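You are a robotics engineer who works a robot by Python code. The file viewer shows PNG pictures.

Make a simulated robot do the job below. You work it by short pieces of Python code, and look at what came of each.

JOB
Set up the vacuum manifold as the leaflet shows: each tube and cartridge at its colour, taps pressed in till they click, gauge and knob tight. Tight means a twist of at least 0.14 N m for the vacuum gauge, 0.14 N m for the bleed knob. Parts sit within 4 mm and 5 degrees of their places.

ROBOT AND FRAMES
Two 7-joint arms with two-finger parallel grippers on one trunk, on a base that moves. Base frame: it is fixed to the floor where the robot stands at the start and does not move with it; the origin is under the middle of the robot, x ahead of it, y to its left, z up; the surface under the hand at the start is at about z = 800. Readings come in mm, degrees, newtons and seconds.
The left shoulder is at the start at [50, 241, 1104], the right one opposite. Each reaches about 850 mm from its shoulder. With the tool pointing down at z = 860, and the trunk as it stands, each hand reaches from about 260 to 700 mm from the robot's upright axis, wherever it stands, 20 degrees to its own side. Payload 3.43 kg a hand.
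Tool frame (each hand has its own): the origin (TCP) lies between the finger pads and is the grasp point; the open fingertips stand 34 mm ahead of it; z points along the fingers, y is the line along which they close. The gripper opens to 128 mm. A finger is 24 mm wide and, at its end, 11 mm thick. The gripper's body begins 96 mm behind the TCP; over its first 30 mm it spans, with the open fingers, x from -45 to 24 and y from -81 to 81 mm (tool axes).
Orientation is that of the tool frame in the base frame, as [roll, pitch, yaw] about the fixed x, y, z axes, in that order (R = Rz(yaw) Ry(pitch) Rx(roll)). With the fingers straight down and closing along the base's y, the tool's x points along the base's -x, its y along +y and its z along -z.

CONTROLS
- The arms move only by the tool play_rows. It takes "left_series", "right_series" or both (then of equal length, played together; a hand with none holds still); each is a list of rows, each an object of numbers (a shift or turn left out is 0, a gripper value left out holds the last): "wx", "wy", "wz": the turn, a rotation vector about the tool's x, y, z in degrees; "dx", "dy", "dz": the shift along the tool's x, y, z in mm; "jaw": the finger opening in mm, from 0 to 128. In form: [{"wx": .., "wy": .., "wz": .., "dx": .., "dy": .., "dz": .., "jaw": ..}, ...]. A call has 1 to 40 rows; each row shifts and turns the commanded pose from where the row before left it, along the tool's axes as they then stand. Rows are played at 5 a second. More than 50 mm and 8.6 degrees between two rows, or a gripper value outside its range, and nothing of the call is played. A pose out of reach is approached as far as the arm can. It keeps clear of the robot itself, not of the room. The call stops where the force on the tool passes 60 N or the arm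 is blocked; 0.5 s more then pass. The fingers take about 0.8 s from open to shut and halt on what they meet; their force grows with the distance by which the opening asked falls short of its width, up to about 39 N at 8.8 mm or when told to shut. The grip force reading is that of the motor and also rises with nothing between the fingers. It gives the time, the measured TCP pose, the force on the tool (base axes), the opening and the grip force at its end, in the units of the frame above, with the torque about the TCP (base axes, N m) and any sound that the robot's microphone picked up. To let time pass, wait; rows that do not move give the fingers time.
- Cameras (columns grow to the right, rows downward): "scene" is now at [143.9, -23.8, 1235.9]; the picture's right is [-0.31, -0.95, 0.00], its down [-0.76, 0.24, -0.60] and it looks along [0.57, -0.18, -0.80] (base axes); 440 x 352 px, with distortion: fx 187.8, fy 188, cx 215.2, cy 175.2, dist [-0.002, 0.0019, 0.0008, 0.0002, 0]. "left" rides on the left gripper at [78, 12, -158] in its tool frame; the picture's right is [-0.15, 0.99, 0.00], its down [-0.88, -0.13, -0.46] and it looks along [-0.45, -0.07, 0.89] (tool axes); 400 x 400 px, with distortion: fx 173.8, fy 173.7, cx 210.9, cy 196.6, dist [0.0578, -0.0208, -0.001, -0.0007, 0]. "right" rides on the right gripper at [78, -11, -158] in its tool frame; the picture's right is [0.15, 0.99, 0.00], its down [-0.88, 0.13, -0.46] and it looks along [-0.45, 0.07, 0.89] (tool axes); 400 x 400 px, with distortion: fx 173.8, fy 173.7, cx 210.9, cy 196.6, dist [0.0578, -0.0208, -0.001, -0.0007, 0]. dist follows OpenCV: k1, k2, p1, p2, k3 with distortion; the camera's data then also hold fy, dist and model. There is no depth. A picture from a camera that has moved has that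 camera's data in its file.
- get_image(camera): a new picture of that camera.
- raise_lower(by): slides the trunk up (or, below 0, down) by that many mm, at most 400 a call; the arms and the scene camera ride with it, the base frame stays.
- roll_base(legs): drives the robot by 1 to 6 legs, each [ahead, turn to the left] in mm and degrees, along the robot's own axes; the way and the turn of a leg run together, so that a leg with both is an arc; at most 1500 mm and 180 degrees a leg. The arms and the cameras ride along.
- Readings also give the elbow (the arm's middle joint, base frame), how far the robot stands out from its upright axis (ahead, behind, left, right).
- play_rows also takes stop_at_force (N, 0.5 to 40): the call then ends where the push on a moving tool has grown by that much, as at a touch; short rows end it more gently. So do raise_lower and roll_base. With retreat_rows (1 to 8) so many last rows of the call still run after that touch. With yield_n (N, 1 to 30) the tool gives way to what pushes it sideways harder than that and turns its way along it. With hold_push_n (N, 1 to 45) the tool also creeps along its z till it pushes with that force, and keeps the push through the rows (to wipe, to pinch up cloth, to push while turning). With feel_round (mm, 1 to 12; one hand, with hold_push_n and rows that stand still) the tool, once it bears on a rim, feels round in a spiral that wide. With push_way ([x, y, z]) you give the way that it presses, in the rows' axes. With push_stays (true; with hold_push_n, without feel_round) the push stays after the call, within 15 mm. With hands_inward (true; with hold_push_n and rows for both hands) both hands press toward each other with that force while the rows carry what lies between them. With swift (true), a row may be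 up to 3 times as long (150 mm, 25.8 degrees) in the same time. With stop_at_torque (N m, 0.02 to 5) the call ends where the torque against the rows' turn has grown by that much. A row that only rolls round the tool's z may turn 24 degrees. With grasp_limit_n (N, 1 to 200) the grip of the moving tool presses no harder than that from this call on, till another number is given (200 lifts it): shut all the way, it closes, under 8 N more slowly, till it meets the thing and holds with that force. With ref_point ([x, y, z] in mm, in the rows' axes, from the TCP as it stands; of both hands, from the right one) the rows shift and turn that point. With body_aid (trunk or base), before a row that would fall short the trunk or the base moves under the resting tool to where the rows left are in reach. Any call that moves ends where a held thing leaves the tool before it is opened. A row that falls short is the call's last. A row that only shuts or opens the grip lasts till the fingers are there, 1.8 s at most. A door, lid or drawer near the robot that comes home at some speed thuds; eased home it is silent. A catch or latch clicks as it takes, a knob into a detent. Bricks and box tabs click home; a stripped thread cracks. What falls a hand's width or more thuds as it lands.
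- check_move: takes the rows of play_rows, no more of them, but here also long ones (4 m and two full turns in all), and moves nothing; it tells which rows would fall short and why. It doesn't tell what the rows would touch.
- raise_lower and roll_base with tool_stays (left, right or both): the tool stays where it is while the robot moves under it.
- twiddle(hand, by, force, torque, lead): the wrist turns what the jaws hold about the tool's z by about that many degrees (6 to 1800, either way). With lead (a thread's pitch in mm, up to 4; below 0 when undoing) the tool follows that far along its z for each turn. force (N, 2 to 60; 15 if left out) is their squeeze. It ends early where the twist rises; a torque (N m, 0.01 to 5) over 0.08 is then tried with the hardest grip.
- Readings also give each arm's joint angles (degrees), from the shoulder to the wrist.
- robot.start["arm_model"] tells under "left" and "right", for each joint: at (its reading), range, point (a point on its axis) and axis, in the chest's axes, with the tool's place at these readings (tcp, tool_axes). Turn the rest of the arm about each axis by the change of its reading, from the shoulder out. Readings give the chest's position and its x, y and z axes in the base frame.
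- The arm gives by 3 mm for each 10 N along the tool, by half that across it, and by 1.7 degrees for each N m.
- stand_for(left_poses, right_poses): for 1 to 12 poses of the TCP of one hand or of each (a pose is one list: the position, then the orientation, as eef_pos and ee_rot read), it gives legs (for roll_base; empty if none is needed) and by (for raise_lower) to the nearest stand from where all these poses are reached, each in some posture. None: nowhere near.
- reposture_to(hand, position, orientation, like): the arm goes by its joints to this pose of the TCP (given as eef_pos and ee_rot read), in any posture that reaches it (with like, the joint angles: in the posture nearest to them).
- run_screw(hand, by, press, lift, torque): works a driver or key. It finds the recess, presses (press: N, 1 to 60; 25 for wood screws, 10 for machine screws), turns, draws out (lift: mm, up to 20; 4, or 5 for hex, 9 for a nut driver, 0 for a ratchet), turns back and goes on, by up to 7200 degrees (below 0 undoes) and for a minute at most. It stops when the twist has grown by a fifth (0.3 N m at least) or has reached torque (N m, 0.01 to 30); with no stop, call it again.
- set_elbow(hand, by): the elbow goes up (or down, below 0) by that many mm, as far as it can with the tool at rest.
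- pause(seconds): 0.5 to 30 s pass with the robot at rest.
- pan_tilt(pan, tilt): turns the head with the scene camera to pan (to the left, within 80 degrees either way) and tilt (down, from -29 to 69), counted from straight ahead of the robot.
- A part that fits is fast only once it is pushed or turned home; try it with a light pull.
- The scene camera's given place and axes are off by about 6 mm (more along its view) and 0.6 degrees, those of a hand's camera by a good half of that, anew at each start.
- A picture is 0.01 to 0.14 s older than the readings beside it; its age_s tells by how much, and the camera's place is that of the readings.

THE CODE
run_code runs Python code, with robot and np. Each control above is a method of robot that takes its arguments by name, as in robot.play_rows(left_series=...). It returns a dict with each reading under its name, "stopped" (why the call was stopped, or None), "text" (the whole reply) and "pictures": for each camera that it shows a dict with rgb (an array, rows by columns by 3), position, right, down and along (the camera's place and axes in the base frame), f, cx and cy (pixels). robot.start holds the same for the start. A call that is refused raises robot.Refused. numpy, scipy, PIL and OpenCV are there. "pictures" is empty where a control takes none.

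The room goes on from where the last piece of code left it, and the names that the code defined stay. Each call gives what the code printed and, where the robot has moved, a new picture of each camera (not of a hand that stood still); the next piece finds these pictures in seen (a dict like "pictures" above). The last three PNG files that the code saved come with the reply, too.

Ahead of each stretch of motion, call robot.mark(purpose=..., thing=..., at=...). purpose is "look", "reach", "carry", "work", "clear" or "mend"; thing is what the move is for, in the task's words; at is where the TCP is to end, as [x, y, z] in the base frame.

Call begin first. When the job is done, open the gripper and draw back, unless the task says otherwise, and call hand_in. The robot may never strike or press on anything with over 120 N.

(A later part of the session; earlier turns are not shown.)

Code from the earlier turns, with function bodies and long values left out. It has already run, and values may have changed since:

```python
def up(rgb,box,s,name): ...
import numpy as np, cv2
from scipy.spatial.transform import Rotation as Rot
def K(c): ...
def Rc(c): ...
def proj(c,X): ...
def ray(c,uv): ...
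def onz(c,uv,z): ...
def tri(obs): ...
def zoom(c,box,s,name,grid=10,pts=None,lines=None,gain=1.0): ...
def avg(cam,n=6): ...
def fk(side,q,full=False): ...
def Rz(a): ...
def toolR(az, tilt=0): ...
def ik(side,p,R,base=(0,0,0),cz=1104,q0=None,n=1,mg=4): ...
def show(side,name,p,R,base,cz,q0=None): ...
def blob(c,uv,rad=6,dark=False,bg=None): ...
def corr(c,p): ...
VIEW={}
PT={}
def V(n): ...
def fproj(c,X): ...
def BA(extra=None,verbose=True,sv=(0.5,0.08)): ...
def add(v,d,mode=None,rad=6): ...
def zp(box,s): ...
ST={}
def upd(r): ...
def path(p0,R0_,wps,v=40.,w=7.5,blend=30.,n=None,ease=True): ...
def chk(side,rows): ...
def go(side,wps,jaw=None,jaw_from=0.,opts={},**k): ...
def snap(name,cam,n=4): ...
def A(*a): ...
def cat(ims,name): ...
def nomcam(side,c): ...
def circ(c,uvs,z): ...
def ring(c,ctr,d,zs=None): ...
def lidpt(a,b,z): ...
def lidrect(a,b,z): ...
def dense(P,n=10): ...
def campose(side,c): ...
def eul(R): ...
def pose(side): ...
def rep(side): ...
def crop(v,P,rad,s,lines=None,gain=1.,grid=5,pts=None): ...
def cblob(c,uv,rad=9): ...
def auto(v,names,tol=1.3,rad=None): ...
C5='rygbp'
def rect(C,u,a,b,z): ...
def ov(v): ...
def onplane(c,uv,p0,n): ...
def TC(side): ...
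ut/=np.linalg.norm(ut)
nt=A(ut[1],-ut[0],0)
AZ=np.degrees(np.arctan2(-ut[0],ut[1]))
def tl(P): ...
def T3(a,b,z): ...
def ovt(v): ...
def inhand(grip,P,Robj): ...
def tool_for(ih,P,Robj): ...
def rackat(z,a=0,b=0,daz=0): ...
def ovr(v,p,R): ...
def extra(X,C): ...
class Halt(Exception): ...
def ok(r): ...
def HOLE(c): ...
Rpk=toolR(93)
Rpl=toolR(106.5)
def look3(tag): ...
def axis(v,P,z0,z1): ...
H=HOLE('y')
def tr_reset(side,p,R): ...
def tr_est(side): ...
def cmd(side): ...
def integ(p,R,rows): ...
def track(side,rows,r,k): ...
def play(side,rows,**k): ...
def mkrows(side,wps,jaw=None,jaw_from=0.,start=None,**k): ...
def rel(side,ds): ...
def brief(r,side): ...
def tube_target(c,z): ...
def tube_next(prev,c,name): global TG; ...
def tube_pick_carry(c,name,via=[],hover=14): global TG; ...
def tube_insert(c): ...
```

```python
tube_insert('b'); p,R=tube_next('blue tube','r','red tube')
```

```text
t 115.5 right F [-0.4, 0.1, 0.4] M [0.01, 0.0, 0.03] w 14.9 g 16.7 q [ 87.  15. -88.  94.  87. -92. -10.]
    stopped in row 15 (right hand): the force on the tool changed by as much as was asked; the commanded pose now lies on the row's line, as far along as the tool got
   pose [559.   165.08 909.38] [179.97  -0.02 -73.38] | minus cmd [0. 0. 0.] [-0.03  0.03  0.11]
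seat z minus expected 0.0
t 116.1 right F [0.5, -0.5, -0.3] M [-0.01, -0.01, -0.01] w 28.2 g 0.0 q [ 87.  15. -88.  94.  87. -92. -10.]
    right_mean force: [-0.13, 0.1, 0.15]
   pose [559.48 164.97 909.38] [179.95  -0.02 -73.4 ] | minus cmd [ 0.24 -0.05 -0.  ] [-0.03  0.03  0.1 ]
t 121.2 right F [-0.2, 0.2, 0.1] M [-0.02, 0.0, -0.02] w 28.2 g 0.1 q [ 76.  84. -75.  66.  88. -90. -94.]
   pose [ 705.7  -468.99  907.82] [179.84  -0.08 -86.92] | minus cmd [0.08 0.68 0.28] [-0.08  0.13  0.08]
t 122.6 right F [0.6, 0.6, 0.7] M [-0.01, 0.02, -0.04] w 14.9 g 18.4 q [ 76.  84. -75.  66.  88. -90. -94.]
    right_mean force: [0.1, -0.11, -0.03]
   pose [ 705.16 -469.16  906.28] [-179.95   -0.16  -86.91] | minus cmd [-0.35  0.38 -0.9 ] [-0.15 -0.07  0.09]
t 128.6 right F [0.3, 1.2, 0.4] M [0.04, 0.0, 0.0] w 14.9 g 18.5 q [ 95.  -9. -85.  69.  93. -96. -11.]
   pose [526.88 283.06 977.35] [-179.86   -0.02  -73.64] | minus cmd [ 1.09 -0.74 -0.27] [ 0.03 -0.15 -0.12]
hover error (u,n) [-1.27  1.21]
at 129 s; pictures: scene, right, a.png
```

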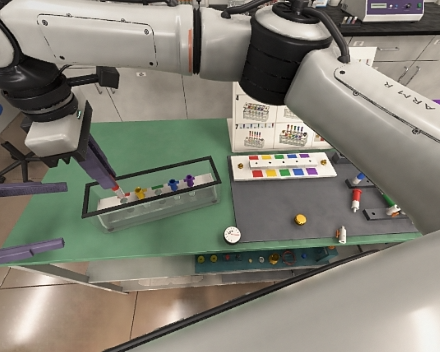

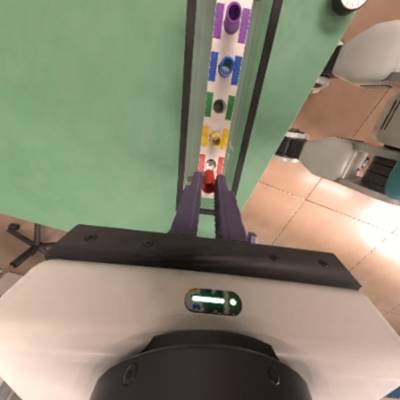

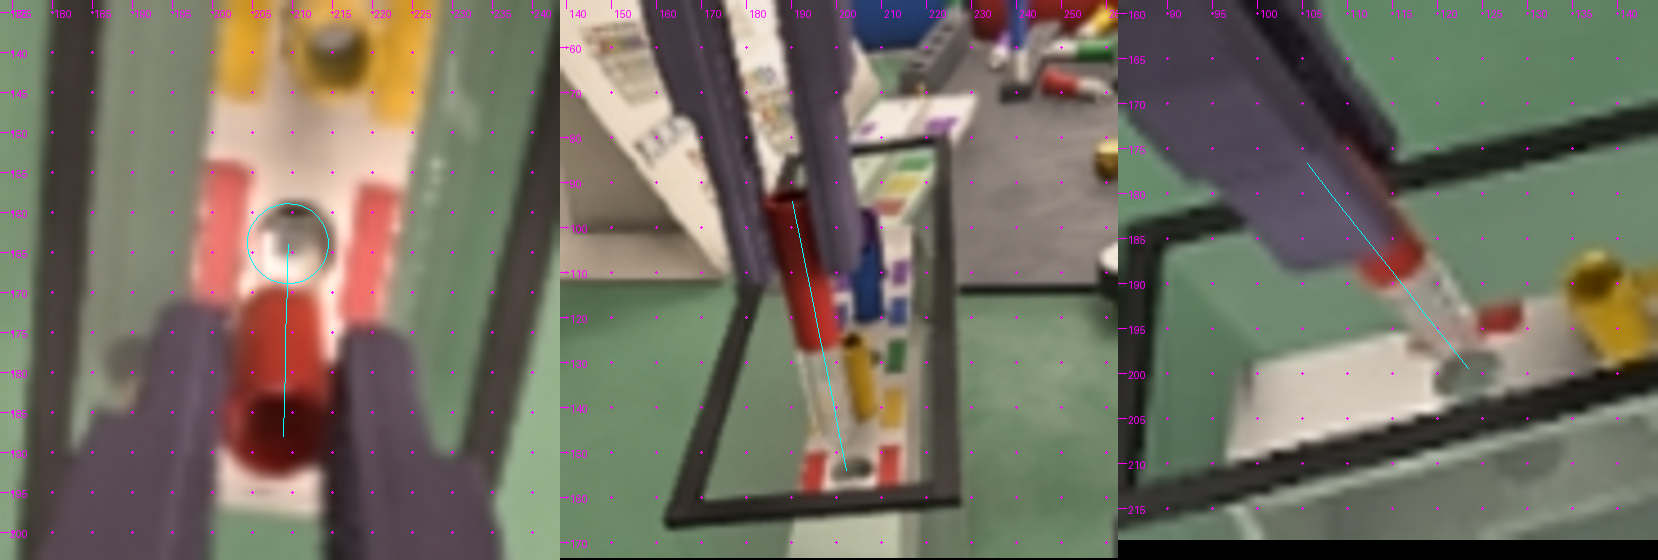

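```python
def tube_insert(c,off=(0,0)):
    zend=TG[0][2]+3.3; o=off[0]*ut+off[1]*nt; w=(tube_target(c,973)+o,Rpl)
    rows=mkrows('right',[w],n=1)+mkrows('right',[(tube_target(c,zend-6)+o,Rpl)],start=w,v=5,ease=False)
    r=play('right',rows,stop_at_force=3.5); p,R=pose('right'); print('seat z minus expected',round(p[2]-zend,1))
    if abs(p[2]-zend)>3: raise Halt('tube height')
tube_insert('r',(0.5,-1.4)); p,R=tube_next('red tube','g','green tube')
```

```text
t 132.2 right F [0.0, -0.1, 0.6] M [-0.03, 0.01, -0.03] w 14.9 g 18.8 q [ 88.  -8. -89.  71.  88. -90. -10.]
    stopped in row 15 (right hand): the force on the tool changed by as much as was asked; the commanded pose now lies on the row's line, as far along as the tool got
   pose [524.75 283.4  912.21] [-179.87    0.1   -73.72] | minus cmd [0. 0. 0.] [ 0.13 -0.1  -0.21]
seat z minus expected 2.6
t 132.9 right F [1.1, 0.1, 0.7] M [0.0, 0.03, -0.03] w 28.2 g 0.1 q [ 88.  -8. -89.  71.  88. -90. -10.]
    right_mean force: [0.03, 0.16, 0.53]
   pose [524.74 283.37 912.2 ] [-179.88    0.09  -73.71] | minus cmd [-0.01 -0.02 -0.01] [ 0.1  -0.08 -0.2 ]
t 138.7 right F [-0.5, 1.3, -0.1] M [-0.02, -0.03, 0.02] w 28.2 g 0.1 q [  74.   82.  -73.   56.   87.  -90. -102.]
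   pose [ 704.44 -508.71  904.06] [179.9   -0.12 -87.13] | minus cmd [-1.55  0.77 -1.41] [-0.2   0.07 -0.07]
t 140.2 right F [3.0, 0.2, 0.8] M [0.0, -0.15, -0.02] w 15.2 g 18.9 q [  73.   82.  -73.   56.   88.  -90. -102.]
    right_mean force: [0.58, -0.51, -0.14]
   pose [ 706.4  -507.78  904.87] [-179.88   -0.23  -87.16] | minus cmd [ 0.41  1.71 -0.61] [-0.3  -0.16 -0.1 ]
t 146.0 right F [1.0, 0.0, 0.1] M [0.01, 0.03, -0.04] w 15.2 g 19.0 q [ 94.   7. -86.  87.  94. -95. -10.]
   pose [549.62 203.92 976.04] [-179.92    0.12  -73.72] | minus cmd [ 0.47 -0.89 -1.24] [ 0.14 -0.05 -0.22]
hover error (u,n) [-1.31  0.26]
at 146 s; pictures: scene, right, a.png
```

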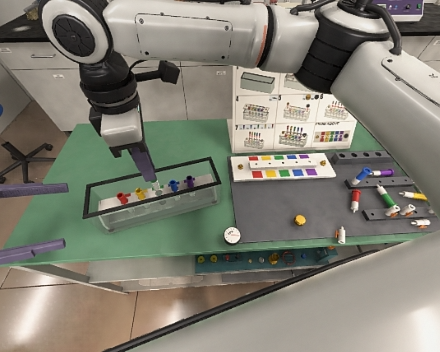

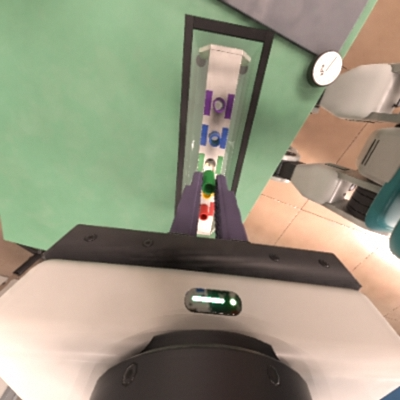

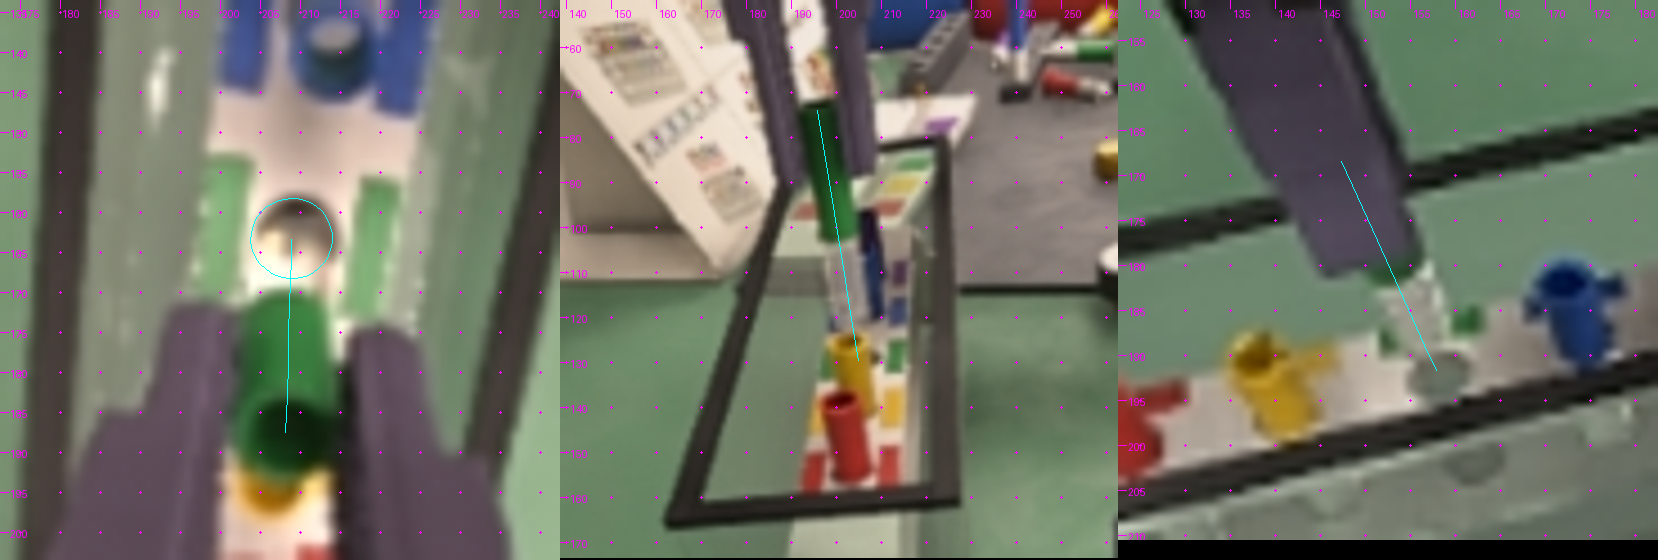

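```python
VIEW['R24']=VIEW['Rh']
tube_insert('g',(0.7,-0.6))
p,R=cmd('right'); robot.mark(purpose='clear',thing='green tube',at=[round(p[0]),round(p[1]),975])
ok(play('right',[dict(jaw=28)]))
LC=np.mean([PT['lh_'+c] for c in 'rygbp'],0); ul=PT['lh_r']-PT['lh_p']; ul[2]=0; ul/=np.linalg.norm(ul); LAZ=np.degrees(np.arctan2(-ul[0],ul[1])); print(LC,LAZ,PT['lf_g'])
Rl=toolR(90+LAZ); g=A(LC[0],LC[1],LC[2]-11.5+34)
robot.mark(purpose='reach',thing='lid',at=g.round().tolist())
ok(play('right',mkrows('right',[(p+[0,0,75],R),(A(g[0],g[1],965),Rl),(g,Rl)],jaw=44,jaw_from=.25,blend=35)))
look3('25')
def ovl(v,C,u,zt):
    c=V(v); return [proj(c,rect(C,u,156,46,zt-14.3)),proj(c,rect(C,u,104,13,zt))]+[ring(c,A(*(C+u*41.75*i)[:2],zt),5) for i in range(-2,3)]
zoom(VIEW['R25'][1],(130,0,300,240),5.5,'a.png',lines=ovl('R25',LC,ul,LC[2]))
tops=[A(*HOLE(c)[:2],892.7) for c in C5]
cat([crop('L25',T3(0,0,880),62,7,grid=10,pts=proj(V('L25'),tops),lines=ovt('L25')),zoom(VIEW['S25'][1],(75,145,230,245),6,'/tmp/t.bmp',pts=proj(V('S25'),tops),lines=ovt('S25'))],'b.png')
```

```text
t 149.8 right F [0.2, -0.2, 0.6] M [0.0, 0.01, 0.01] w 15.2 g 18.2 q [ 89.   7. -90.  87.  89. -89.  -9.]
    stopped in row 16 (right hand): the force on the tool changed by as much as was asked; the commanded pose now lies on the row's line, as far along as the tool got
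   pose [549.97 207.23 908.96] [-179.87    0.13  -73.58] | minus cmd [0. 0. 0.] [ 0.17 -0.08 -0.09]
seat z minus expected 0.8
t 150.6 right F [0.1, 0.4, 0.6] M [-0.01, 0.02, -0.02] w 28.0 g 0.0 q [ 89.   7. -90.  87.  89. -89.  -9.]
    right_mean force: [-0.3, 0.04, -0.08]
   pose [550.01 207.19 908.95] [-179.9     0.13  -73.59] | minus cmd [ 0.02 -0.02 -0.  ] [ 0.15 -0.05 -0.1 ]
[ 670.46 -153.69  835.4 ] 2.83517807565513 [ 640.46 -155.21  821.4 ]
t 154.4 right F [-0.1, 0.1, 0.2] M [-0.01, 0.0, 0.03] w 43.7 g 0.1 q [ 80.  66. -89. 104.  84. -83. -38.]
   pose [ 666.89 -155.38  858.47] [-179.89   -0.08  -87.11] | minus cmd [-2.26 -1.09  0.32] [-0.06 -0.1   0.09]
at 154 s; pictures: scene, right, a.png, b.png
```

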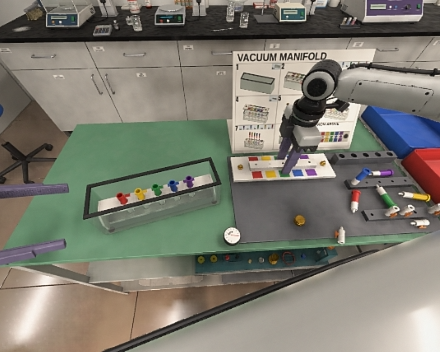

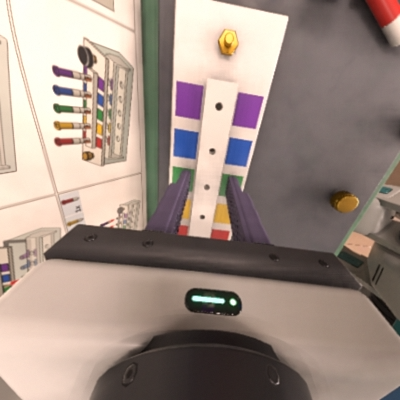

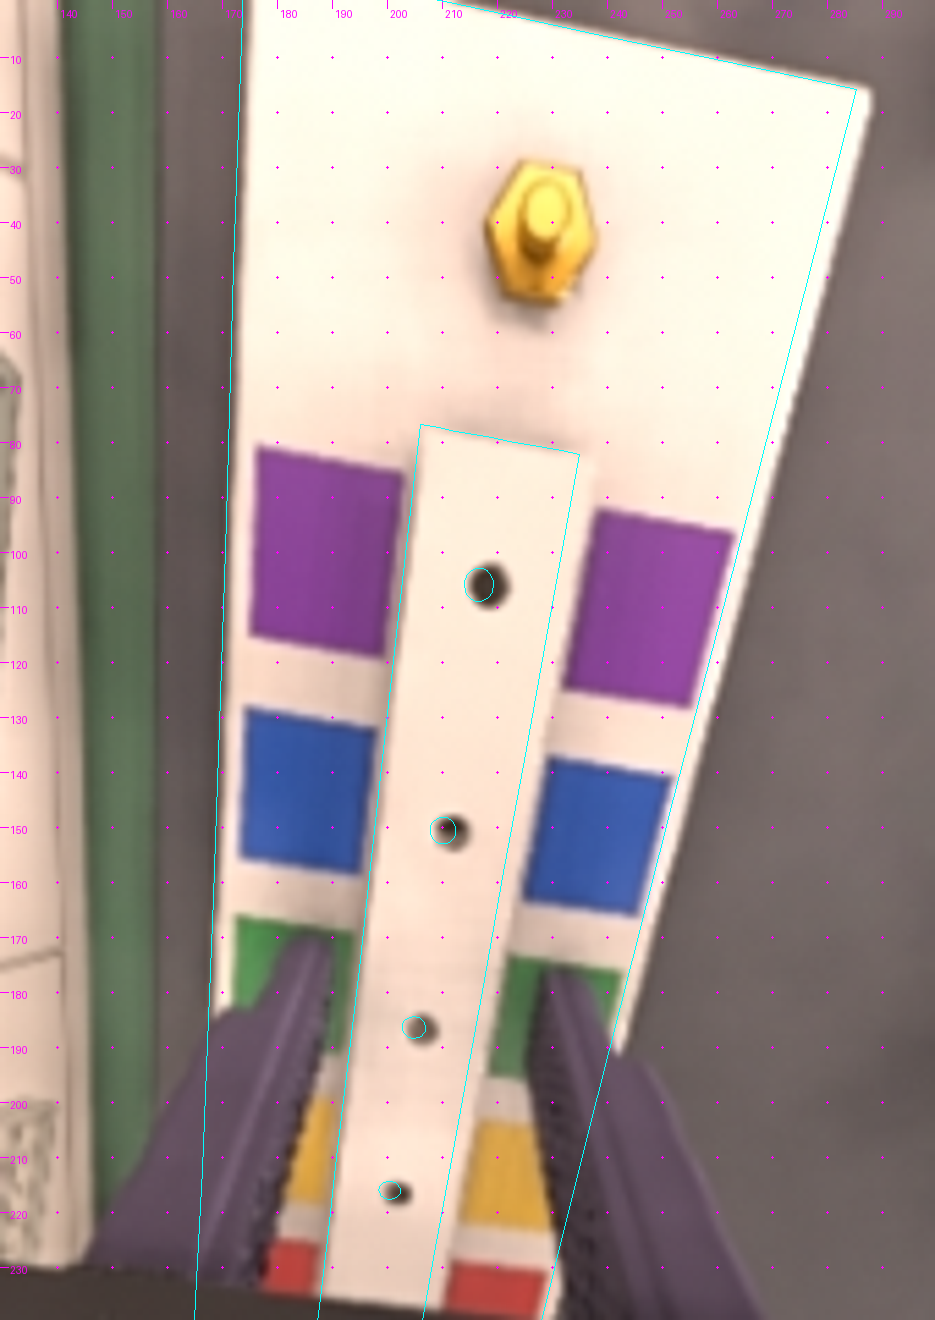

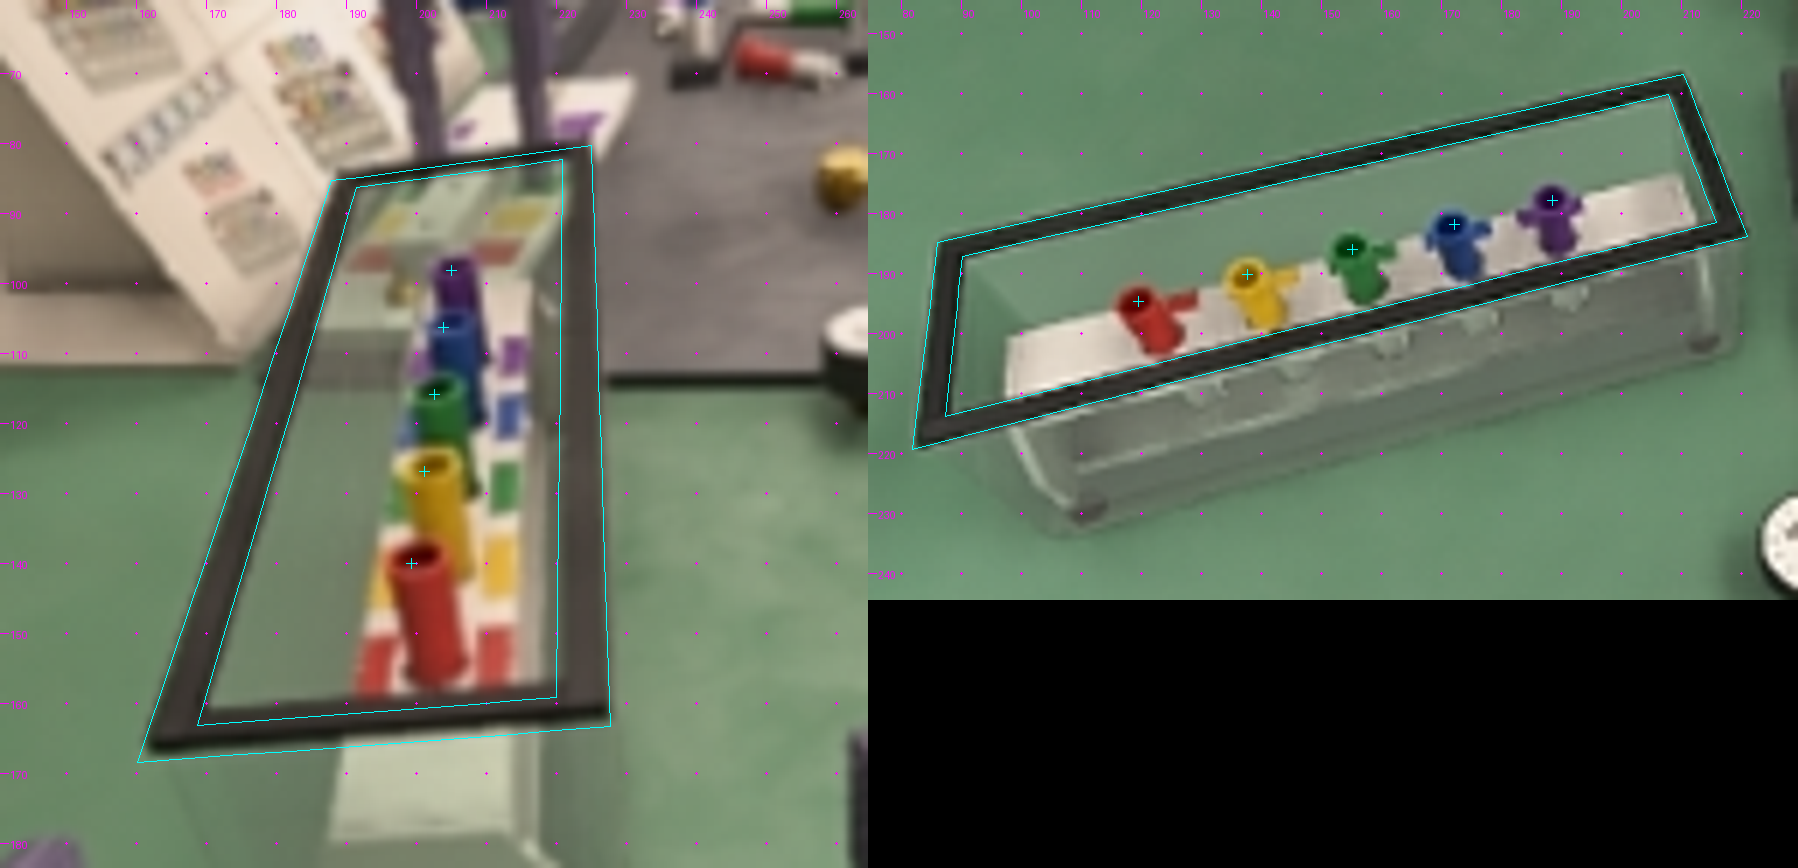

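```python
im=zoom(VIEW['R25'][1],(40,30,145,175),10,'/tmp/t.bmp',grid=0,gain=.9); im.rotate(-90,expand=True).save('b.png')
print(onz(TC('right'),[(218.3,106),(211.8,150.8),(206.3,186.5),(201.8,216.3)],858.47-835.4))
ok(play('right',rel('right',[(2.0,0.8,0)])+[dict(jaw=0)],grasp_limit_n=200)); LG=pose('right'); snap('R26','right')
robot.mark(purpose='carry',thing='lid',at=[549,204,940])
ok(play('right',[dict(dz=-4),dict(dz=-8),dict(dz=-10),dict(dz=-8)])); look3('27')
cat([zoom(VIEW[v][1],(160,0,300,240),5,'/tmp/t.bmp') for v in('R26','R27')],'a.png')
cat([zoom(VIEW['L27'][1],(175,40,250,120),9,'/tmp/t.bmp'),zoom(VIEW['S27'][1],(220,130,350,190),7,'/tmp/t.bmp')],'c.png')
```

```text
[[ 82.08  -1.91  23.07]
 [ 40.25  -1.69  23.07]
 [ -1.49  -1.79  23.07]
 [-43.62  -1.73  23.07]]
t 155.5 right F [-0.9, 0.3, 0.3] M [0.03, -0.07, -0.04] w 28.1 g 38.9 q [ 80.  65. -89. 103.  84. -83. -38.]
   pose [ 669.49 -154.4   857.46] [-179.93   -0.02  -87.19] | minus cmd [-1.12 -0.63 -0.5 ] [-0.01 -0.06  0.05]
t 156.8 right F [-0.2, 0.3, -4.1] M [0.01, 0.03, -0.01] w 28.1 g 39.4 q [ 82.  66. -87. 104.  86. -87. -38.]
   pose [ 671.73 -153.78  887.07] [-179.94   -0.09  -87.24] | minus cmd [ 1.13 -0.01 -0.89] [-0.08 -0.05 -0.  ]
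at 157 s; pictures: scene, right, b.png, a.png, c.png
```

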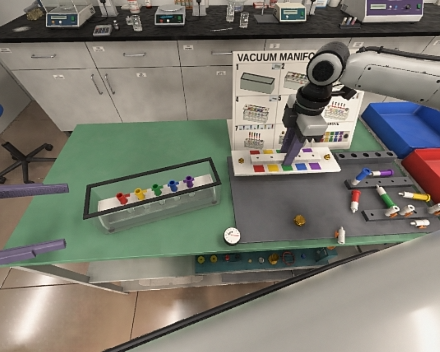

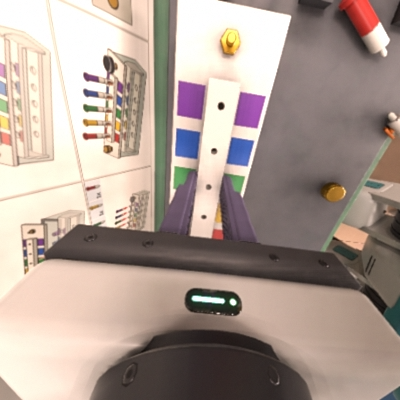

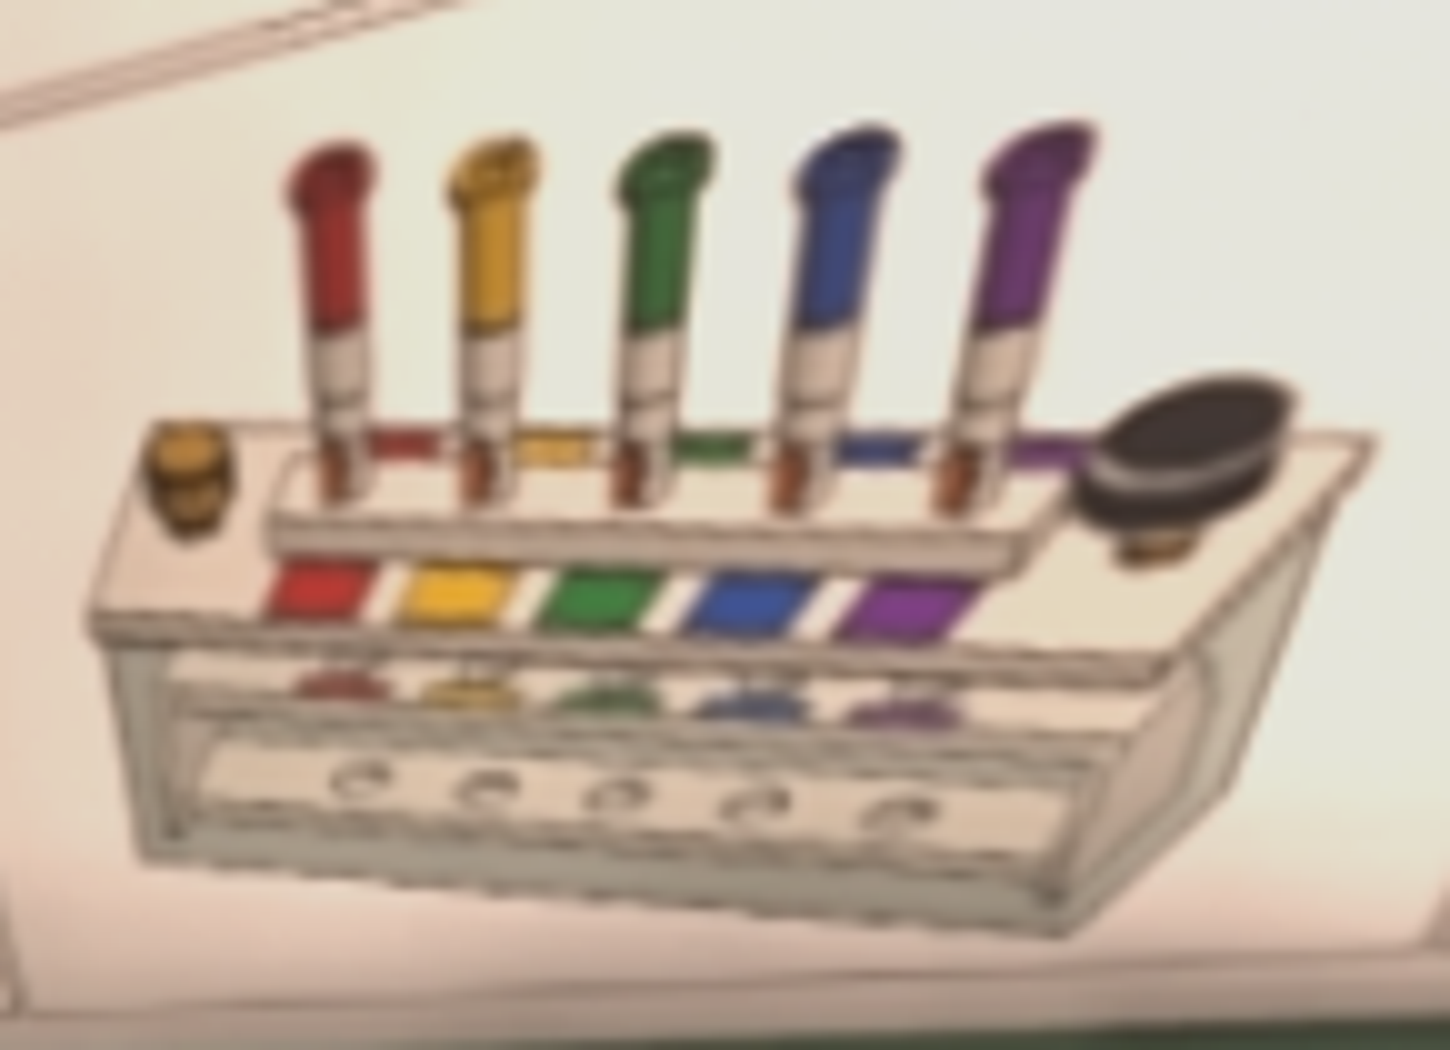

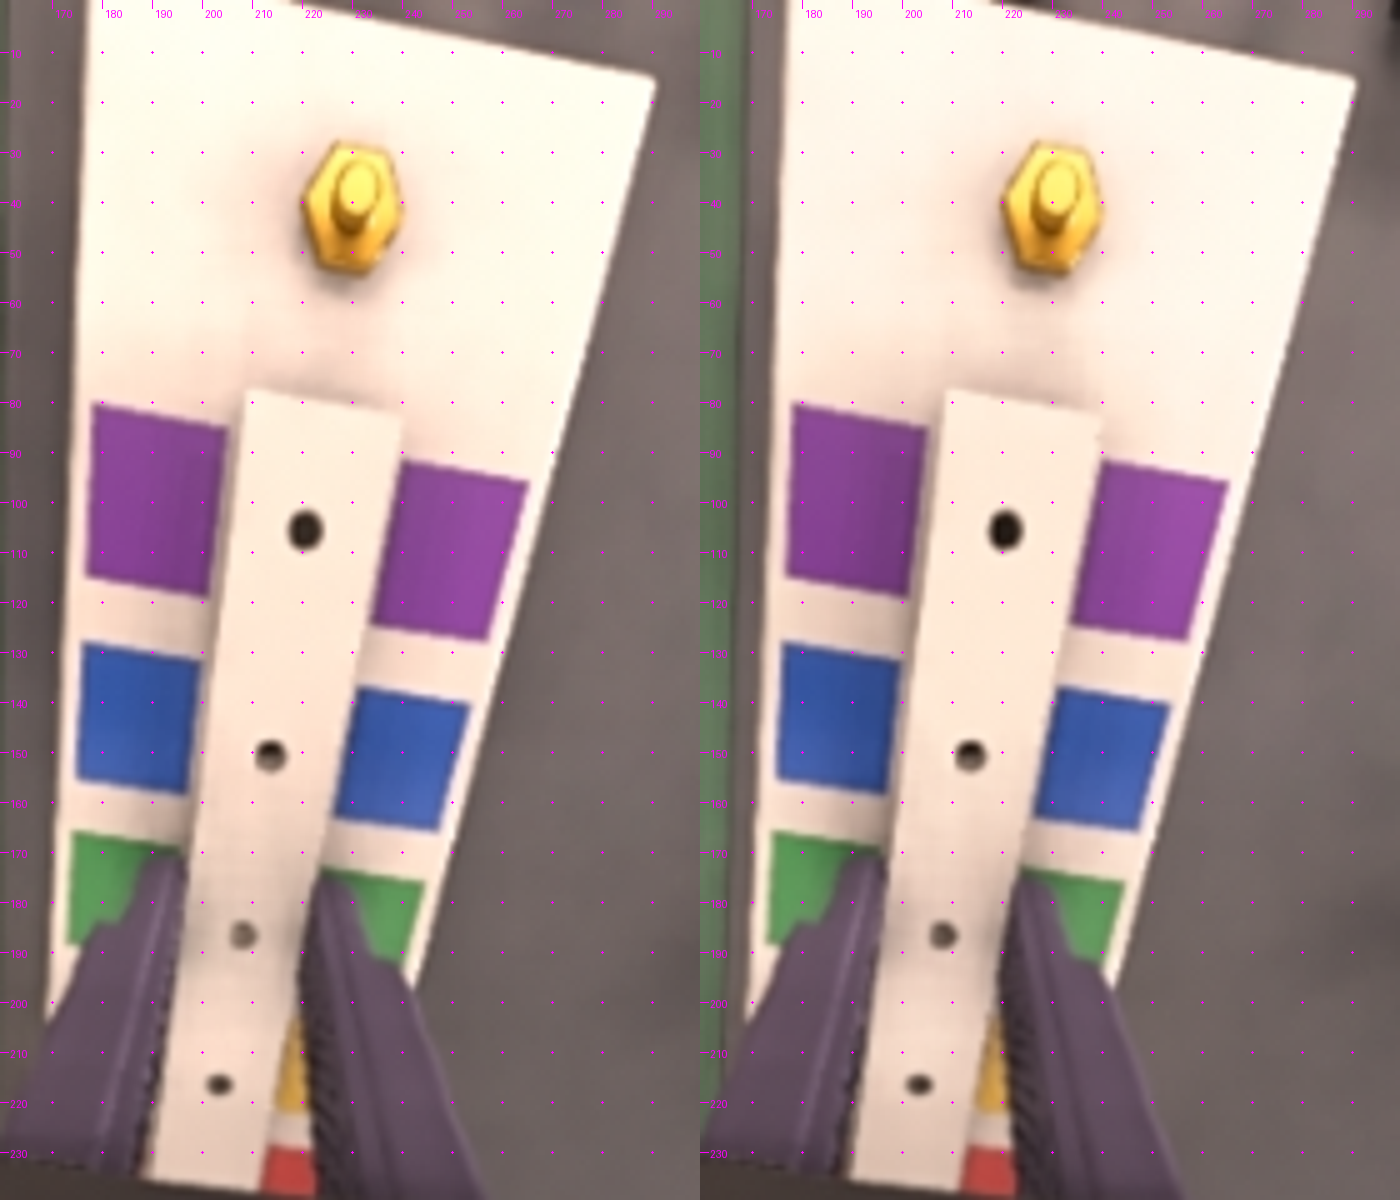

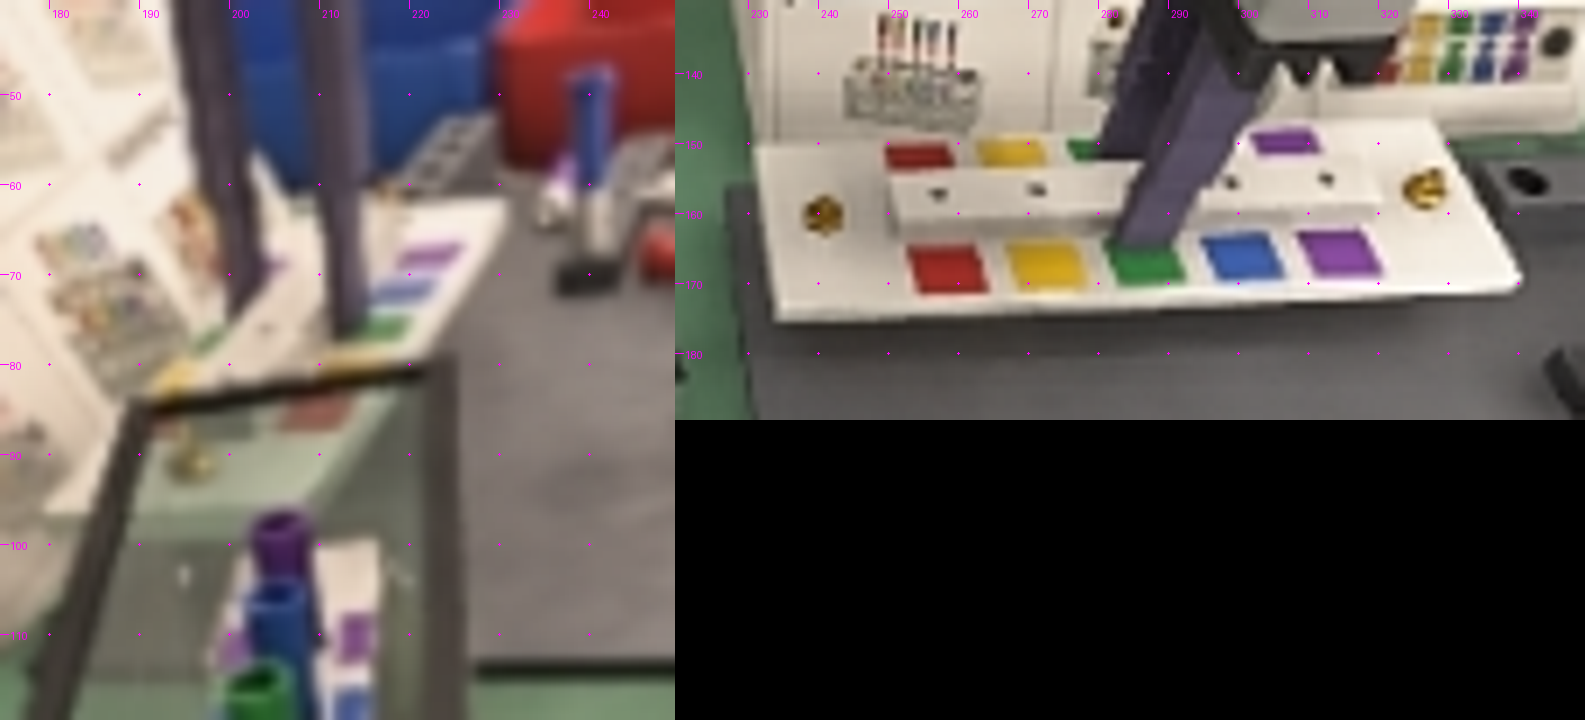

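```python
hs=np.array([blob(VIEW['R27'][1],uv,6,dark=True) for uv in [(220.7,105.6),(213.7,150.6),(208.2,186.5),(203.4,216.3)]])
P=onz(TC('right'),hs,23.0); print(P, np.diff(P[:,0]))
print('stud top',onz(TC('right'),(230.9,36.3),23+14.3-12),'hex',onz(TC('right'),(229.9,40.5),23+14.3-4))
yaw=np.degrees(np.polyfit(P[:,0],P[:,1],1)[0]); print(yaw)
dl=A((P[:,0]-41.75*A(2,1,0,-1)).mean(),np.polyval(np.polyfit(P[:,0],P[:,1],1),-1.5),23.0); print(dl)
LIH=(dl,LG[1].T@Rz(np.degrees(np.arctan2(-LG[1][1,1],-LG[1][0,1]))%360-0)) if False else None
Q=toolR(90).T@np.eye(3); Q=Rot.from_euler('z',yaw,degrees=True).as_matrix()@Q
LIH=(dl,Q)
def lidat(z,a=-.5,b=-.7,daz=0): return tool_for(LIH,T3(a,b,z),Rz(AZ+daz))
tp=lidat(938); print(tp[0],eul(tp[1]))
p,R=cmd('right')
rows=mkrows('right',[((668,-150,990),R),(tp[0]+[0,0,25],tp[1]),tp],v=30,blend=45)
ok(play('right',rows)); look3('28'); p,R=pose('right')
def ovl2(v):
    c=V(v); C=p+R@LIH[0]; Q=R@LIH[1]; f=lambda a,b,z:proj(c,dense(A(*[C+Q@A(j*b,i*a,z) for i,j in((1,1),(1,-1),(-1,-1),(-1,1),(1,1))])))
    return [f(156,46,-14.3),proj(c,rect(T3(-.5,-.7,0),ut,155,45,902))]
zoom(VIEW['L28'][1],(140,50,250,185),9,'a.png',lines=ovl2('L28'),grid=5); zoom(VIEW['S28'][1],(65,135,230,245),8,'b.png',lines=ovl2('S28'))
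```

```text
[[ 82.68   0.16  23.  ]
 [ 41.11   0.15  23.  ]
 [ -1.2    0.58  23.  ]
 [-43.58   0.46  23.  ]] [-41.57 -42.31 -42.38]
stud top [131.98  -0.05  25.3 ] hex [131.42   0.04  33.3 ]
-0.17841150321280258
[-1.12  0.4  23.  ]
[549.8  203.27 961.  ] [180.     0.   -73.69]
t 161.1 right F [0.0, 0.0, -4.6] M [-0.02, 0.03, -0.02] w 28.1 g 38.5 q [ 93.   8. -87.  88.  93. -94.  -9.]
   pose [551.29 203.58 961.24] [-179.88    0.12  -73.77] | minus cmd [1.49 0.31 0.24] [ 0.15 -0.08 -0.08]
at 161 s; pictures: scene, right, a.png, b.png
```

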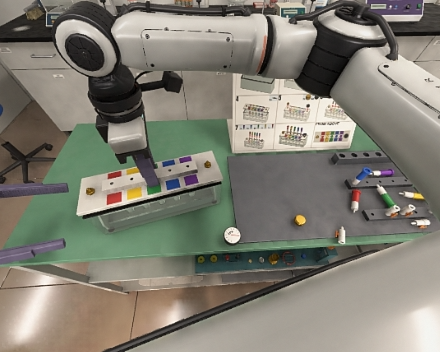

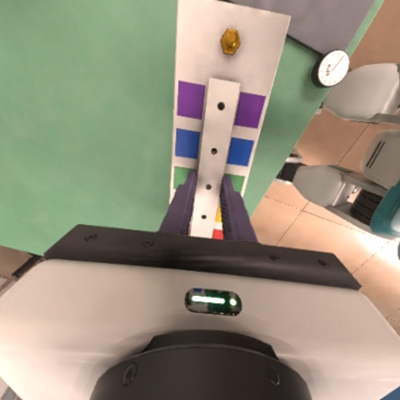

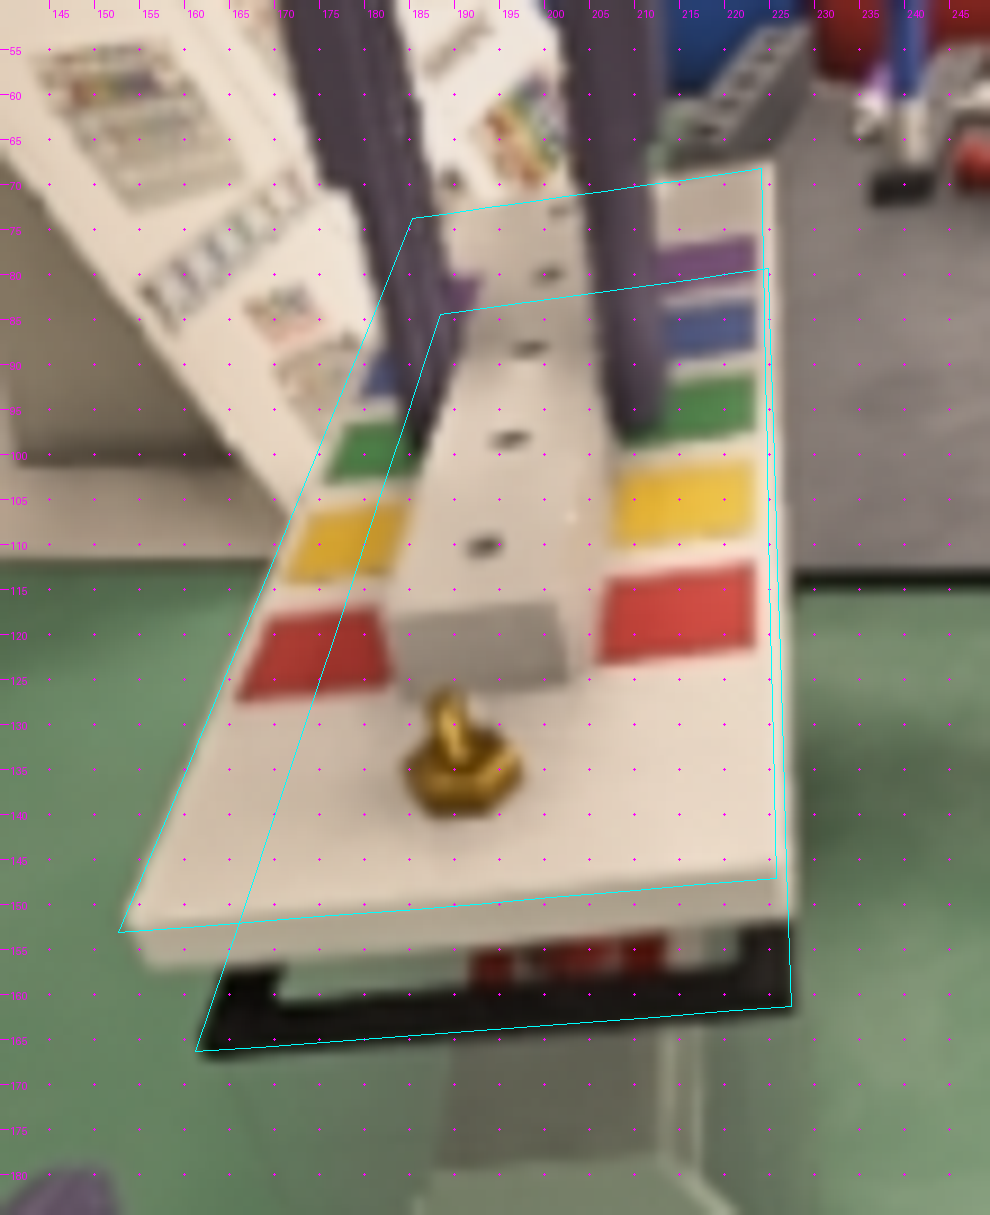

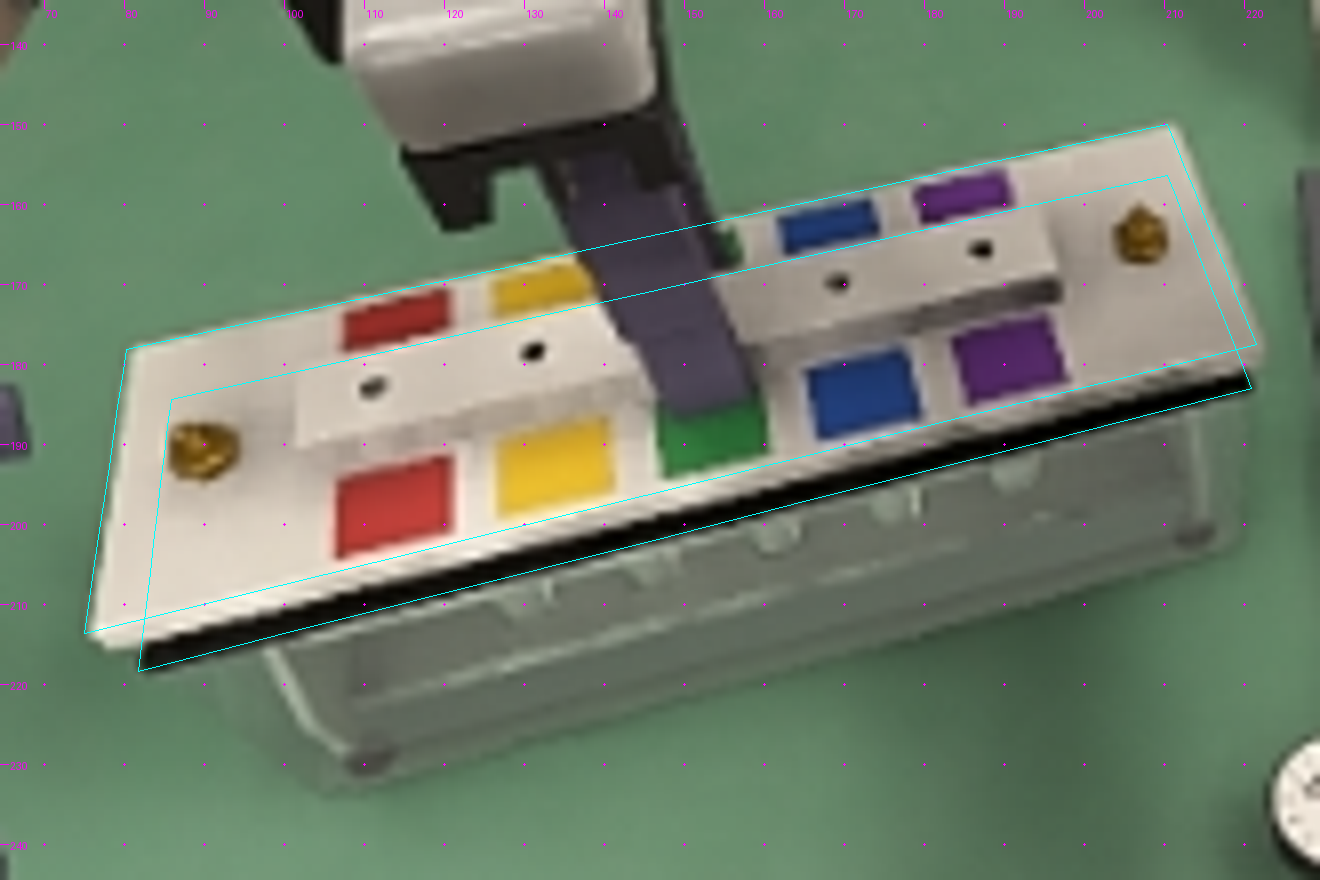

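```python
zl=zp((140,50),9); zs=zp((65,135),8)
for nm,a,b in (('r',(484,546),(373,387)),('y',(511,439),(533,351)),('b',(548,274),(838,282))):
    ua=blob(VIEW['L28'][1],zl(*a),4,dark=True); ub=blob(VIEW['S28'][1],zs(*b),4,dark=True); X,e=tri([(V('L28'),ua),(V('S28'),ub)]); print(nm,tl(X),e,tl(onz(V('L28'),ua,938.2)),tl(onz(V('S28'),ub,938.2)))
print('stud L',tl(onplane(V('L28'),zl(447,697),T3(131.5,0,0),ut)),'hex base',tl(onplane(V('L28'),zl(463,785),T3(131.5,0,0),ut)))
print('lid edge',tl(onplane(V('L28'),[zl(122,922),zl(793,865),zl(146,970),zl(795,918)],T3(155,0,0),ut)))
print('tank edge',tl(onplane(V('L28'),[zl(198,1052),zl(795,1003)],T3(154.6,0,0),ut)))
print('model',tl(p+R@LIH[0]))
```

```text
r [[ 80.99  -0.56 939.38]] [0.3, 0.3] [[ 78.61  -0.33 938.2 ]] [[ 81.55   0.82 938.2 ]]
y [[ 38.88  -0.73 939.08]] [0.4, 0.4] [[ 37.09  -0.71 938.2 ]] [[ 39.19   0.48 938.2 ]]
b [[-45.24  -0.94 938.75]] [0.5, 0.5] [[-46.07  -1.19 938.2 ]] [[-45.23   0.14 938.2 ]]
stud L [[131.5   -0.98 941.26]] hex base [[131.5   -0.28 928.09]]
lid edge [[155.    46.11 925.75]
 [155.   -47.23 925.56]
 [155.    45.83 917.59]
 [155.   -47.04 917.27]]
tank edge [[154.6   43.84 902.02]
 [154.6  -46.25 902.58]]
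model [[ -0.57   0.86 938.24]]
at 161 s; pictures: none, as the robot has not moved
```

```python
rows=rel('right',[1.8*ut-0.3*nt+[0,0,-2]]+[(0,0,-2.5)]*8)
r=play('right',rows,stop_at_force=8); look3('29'); p,R=pose('right')
zoom(VIEW['L29'][1],(140,50,250,185),9,'a.png',lines=ovl2('L29'),grid=5); zoom(VIEW['S29'][1],(65,135,230,245),8,'b.png')
```

```text
t 163.1 right F [0.9, 1.0, -2.0] M [-0.05, 0.06, -0.03] w 28.1 g 39.1 q [ 92.   7. -87.  87.  92. -93.  -9.]
    stopped in row 8 (right hand): the force on the tool changed by as much as was asked; the commanded pose now lies on the row's line, as far along as the tool got
   pose [549.89 205.12 949.58] [-179.91   -0.07  -73.71] | minus cmd [0. 0. 0.] [-0.05 -0.1  -0.01]
at 163 s; pictures: scene, right, a.png, b.png
```

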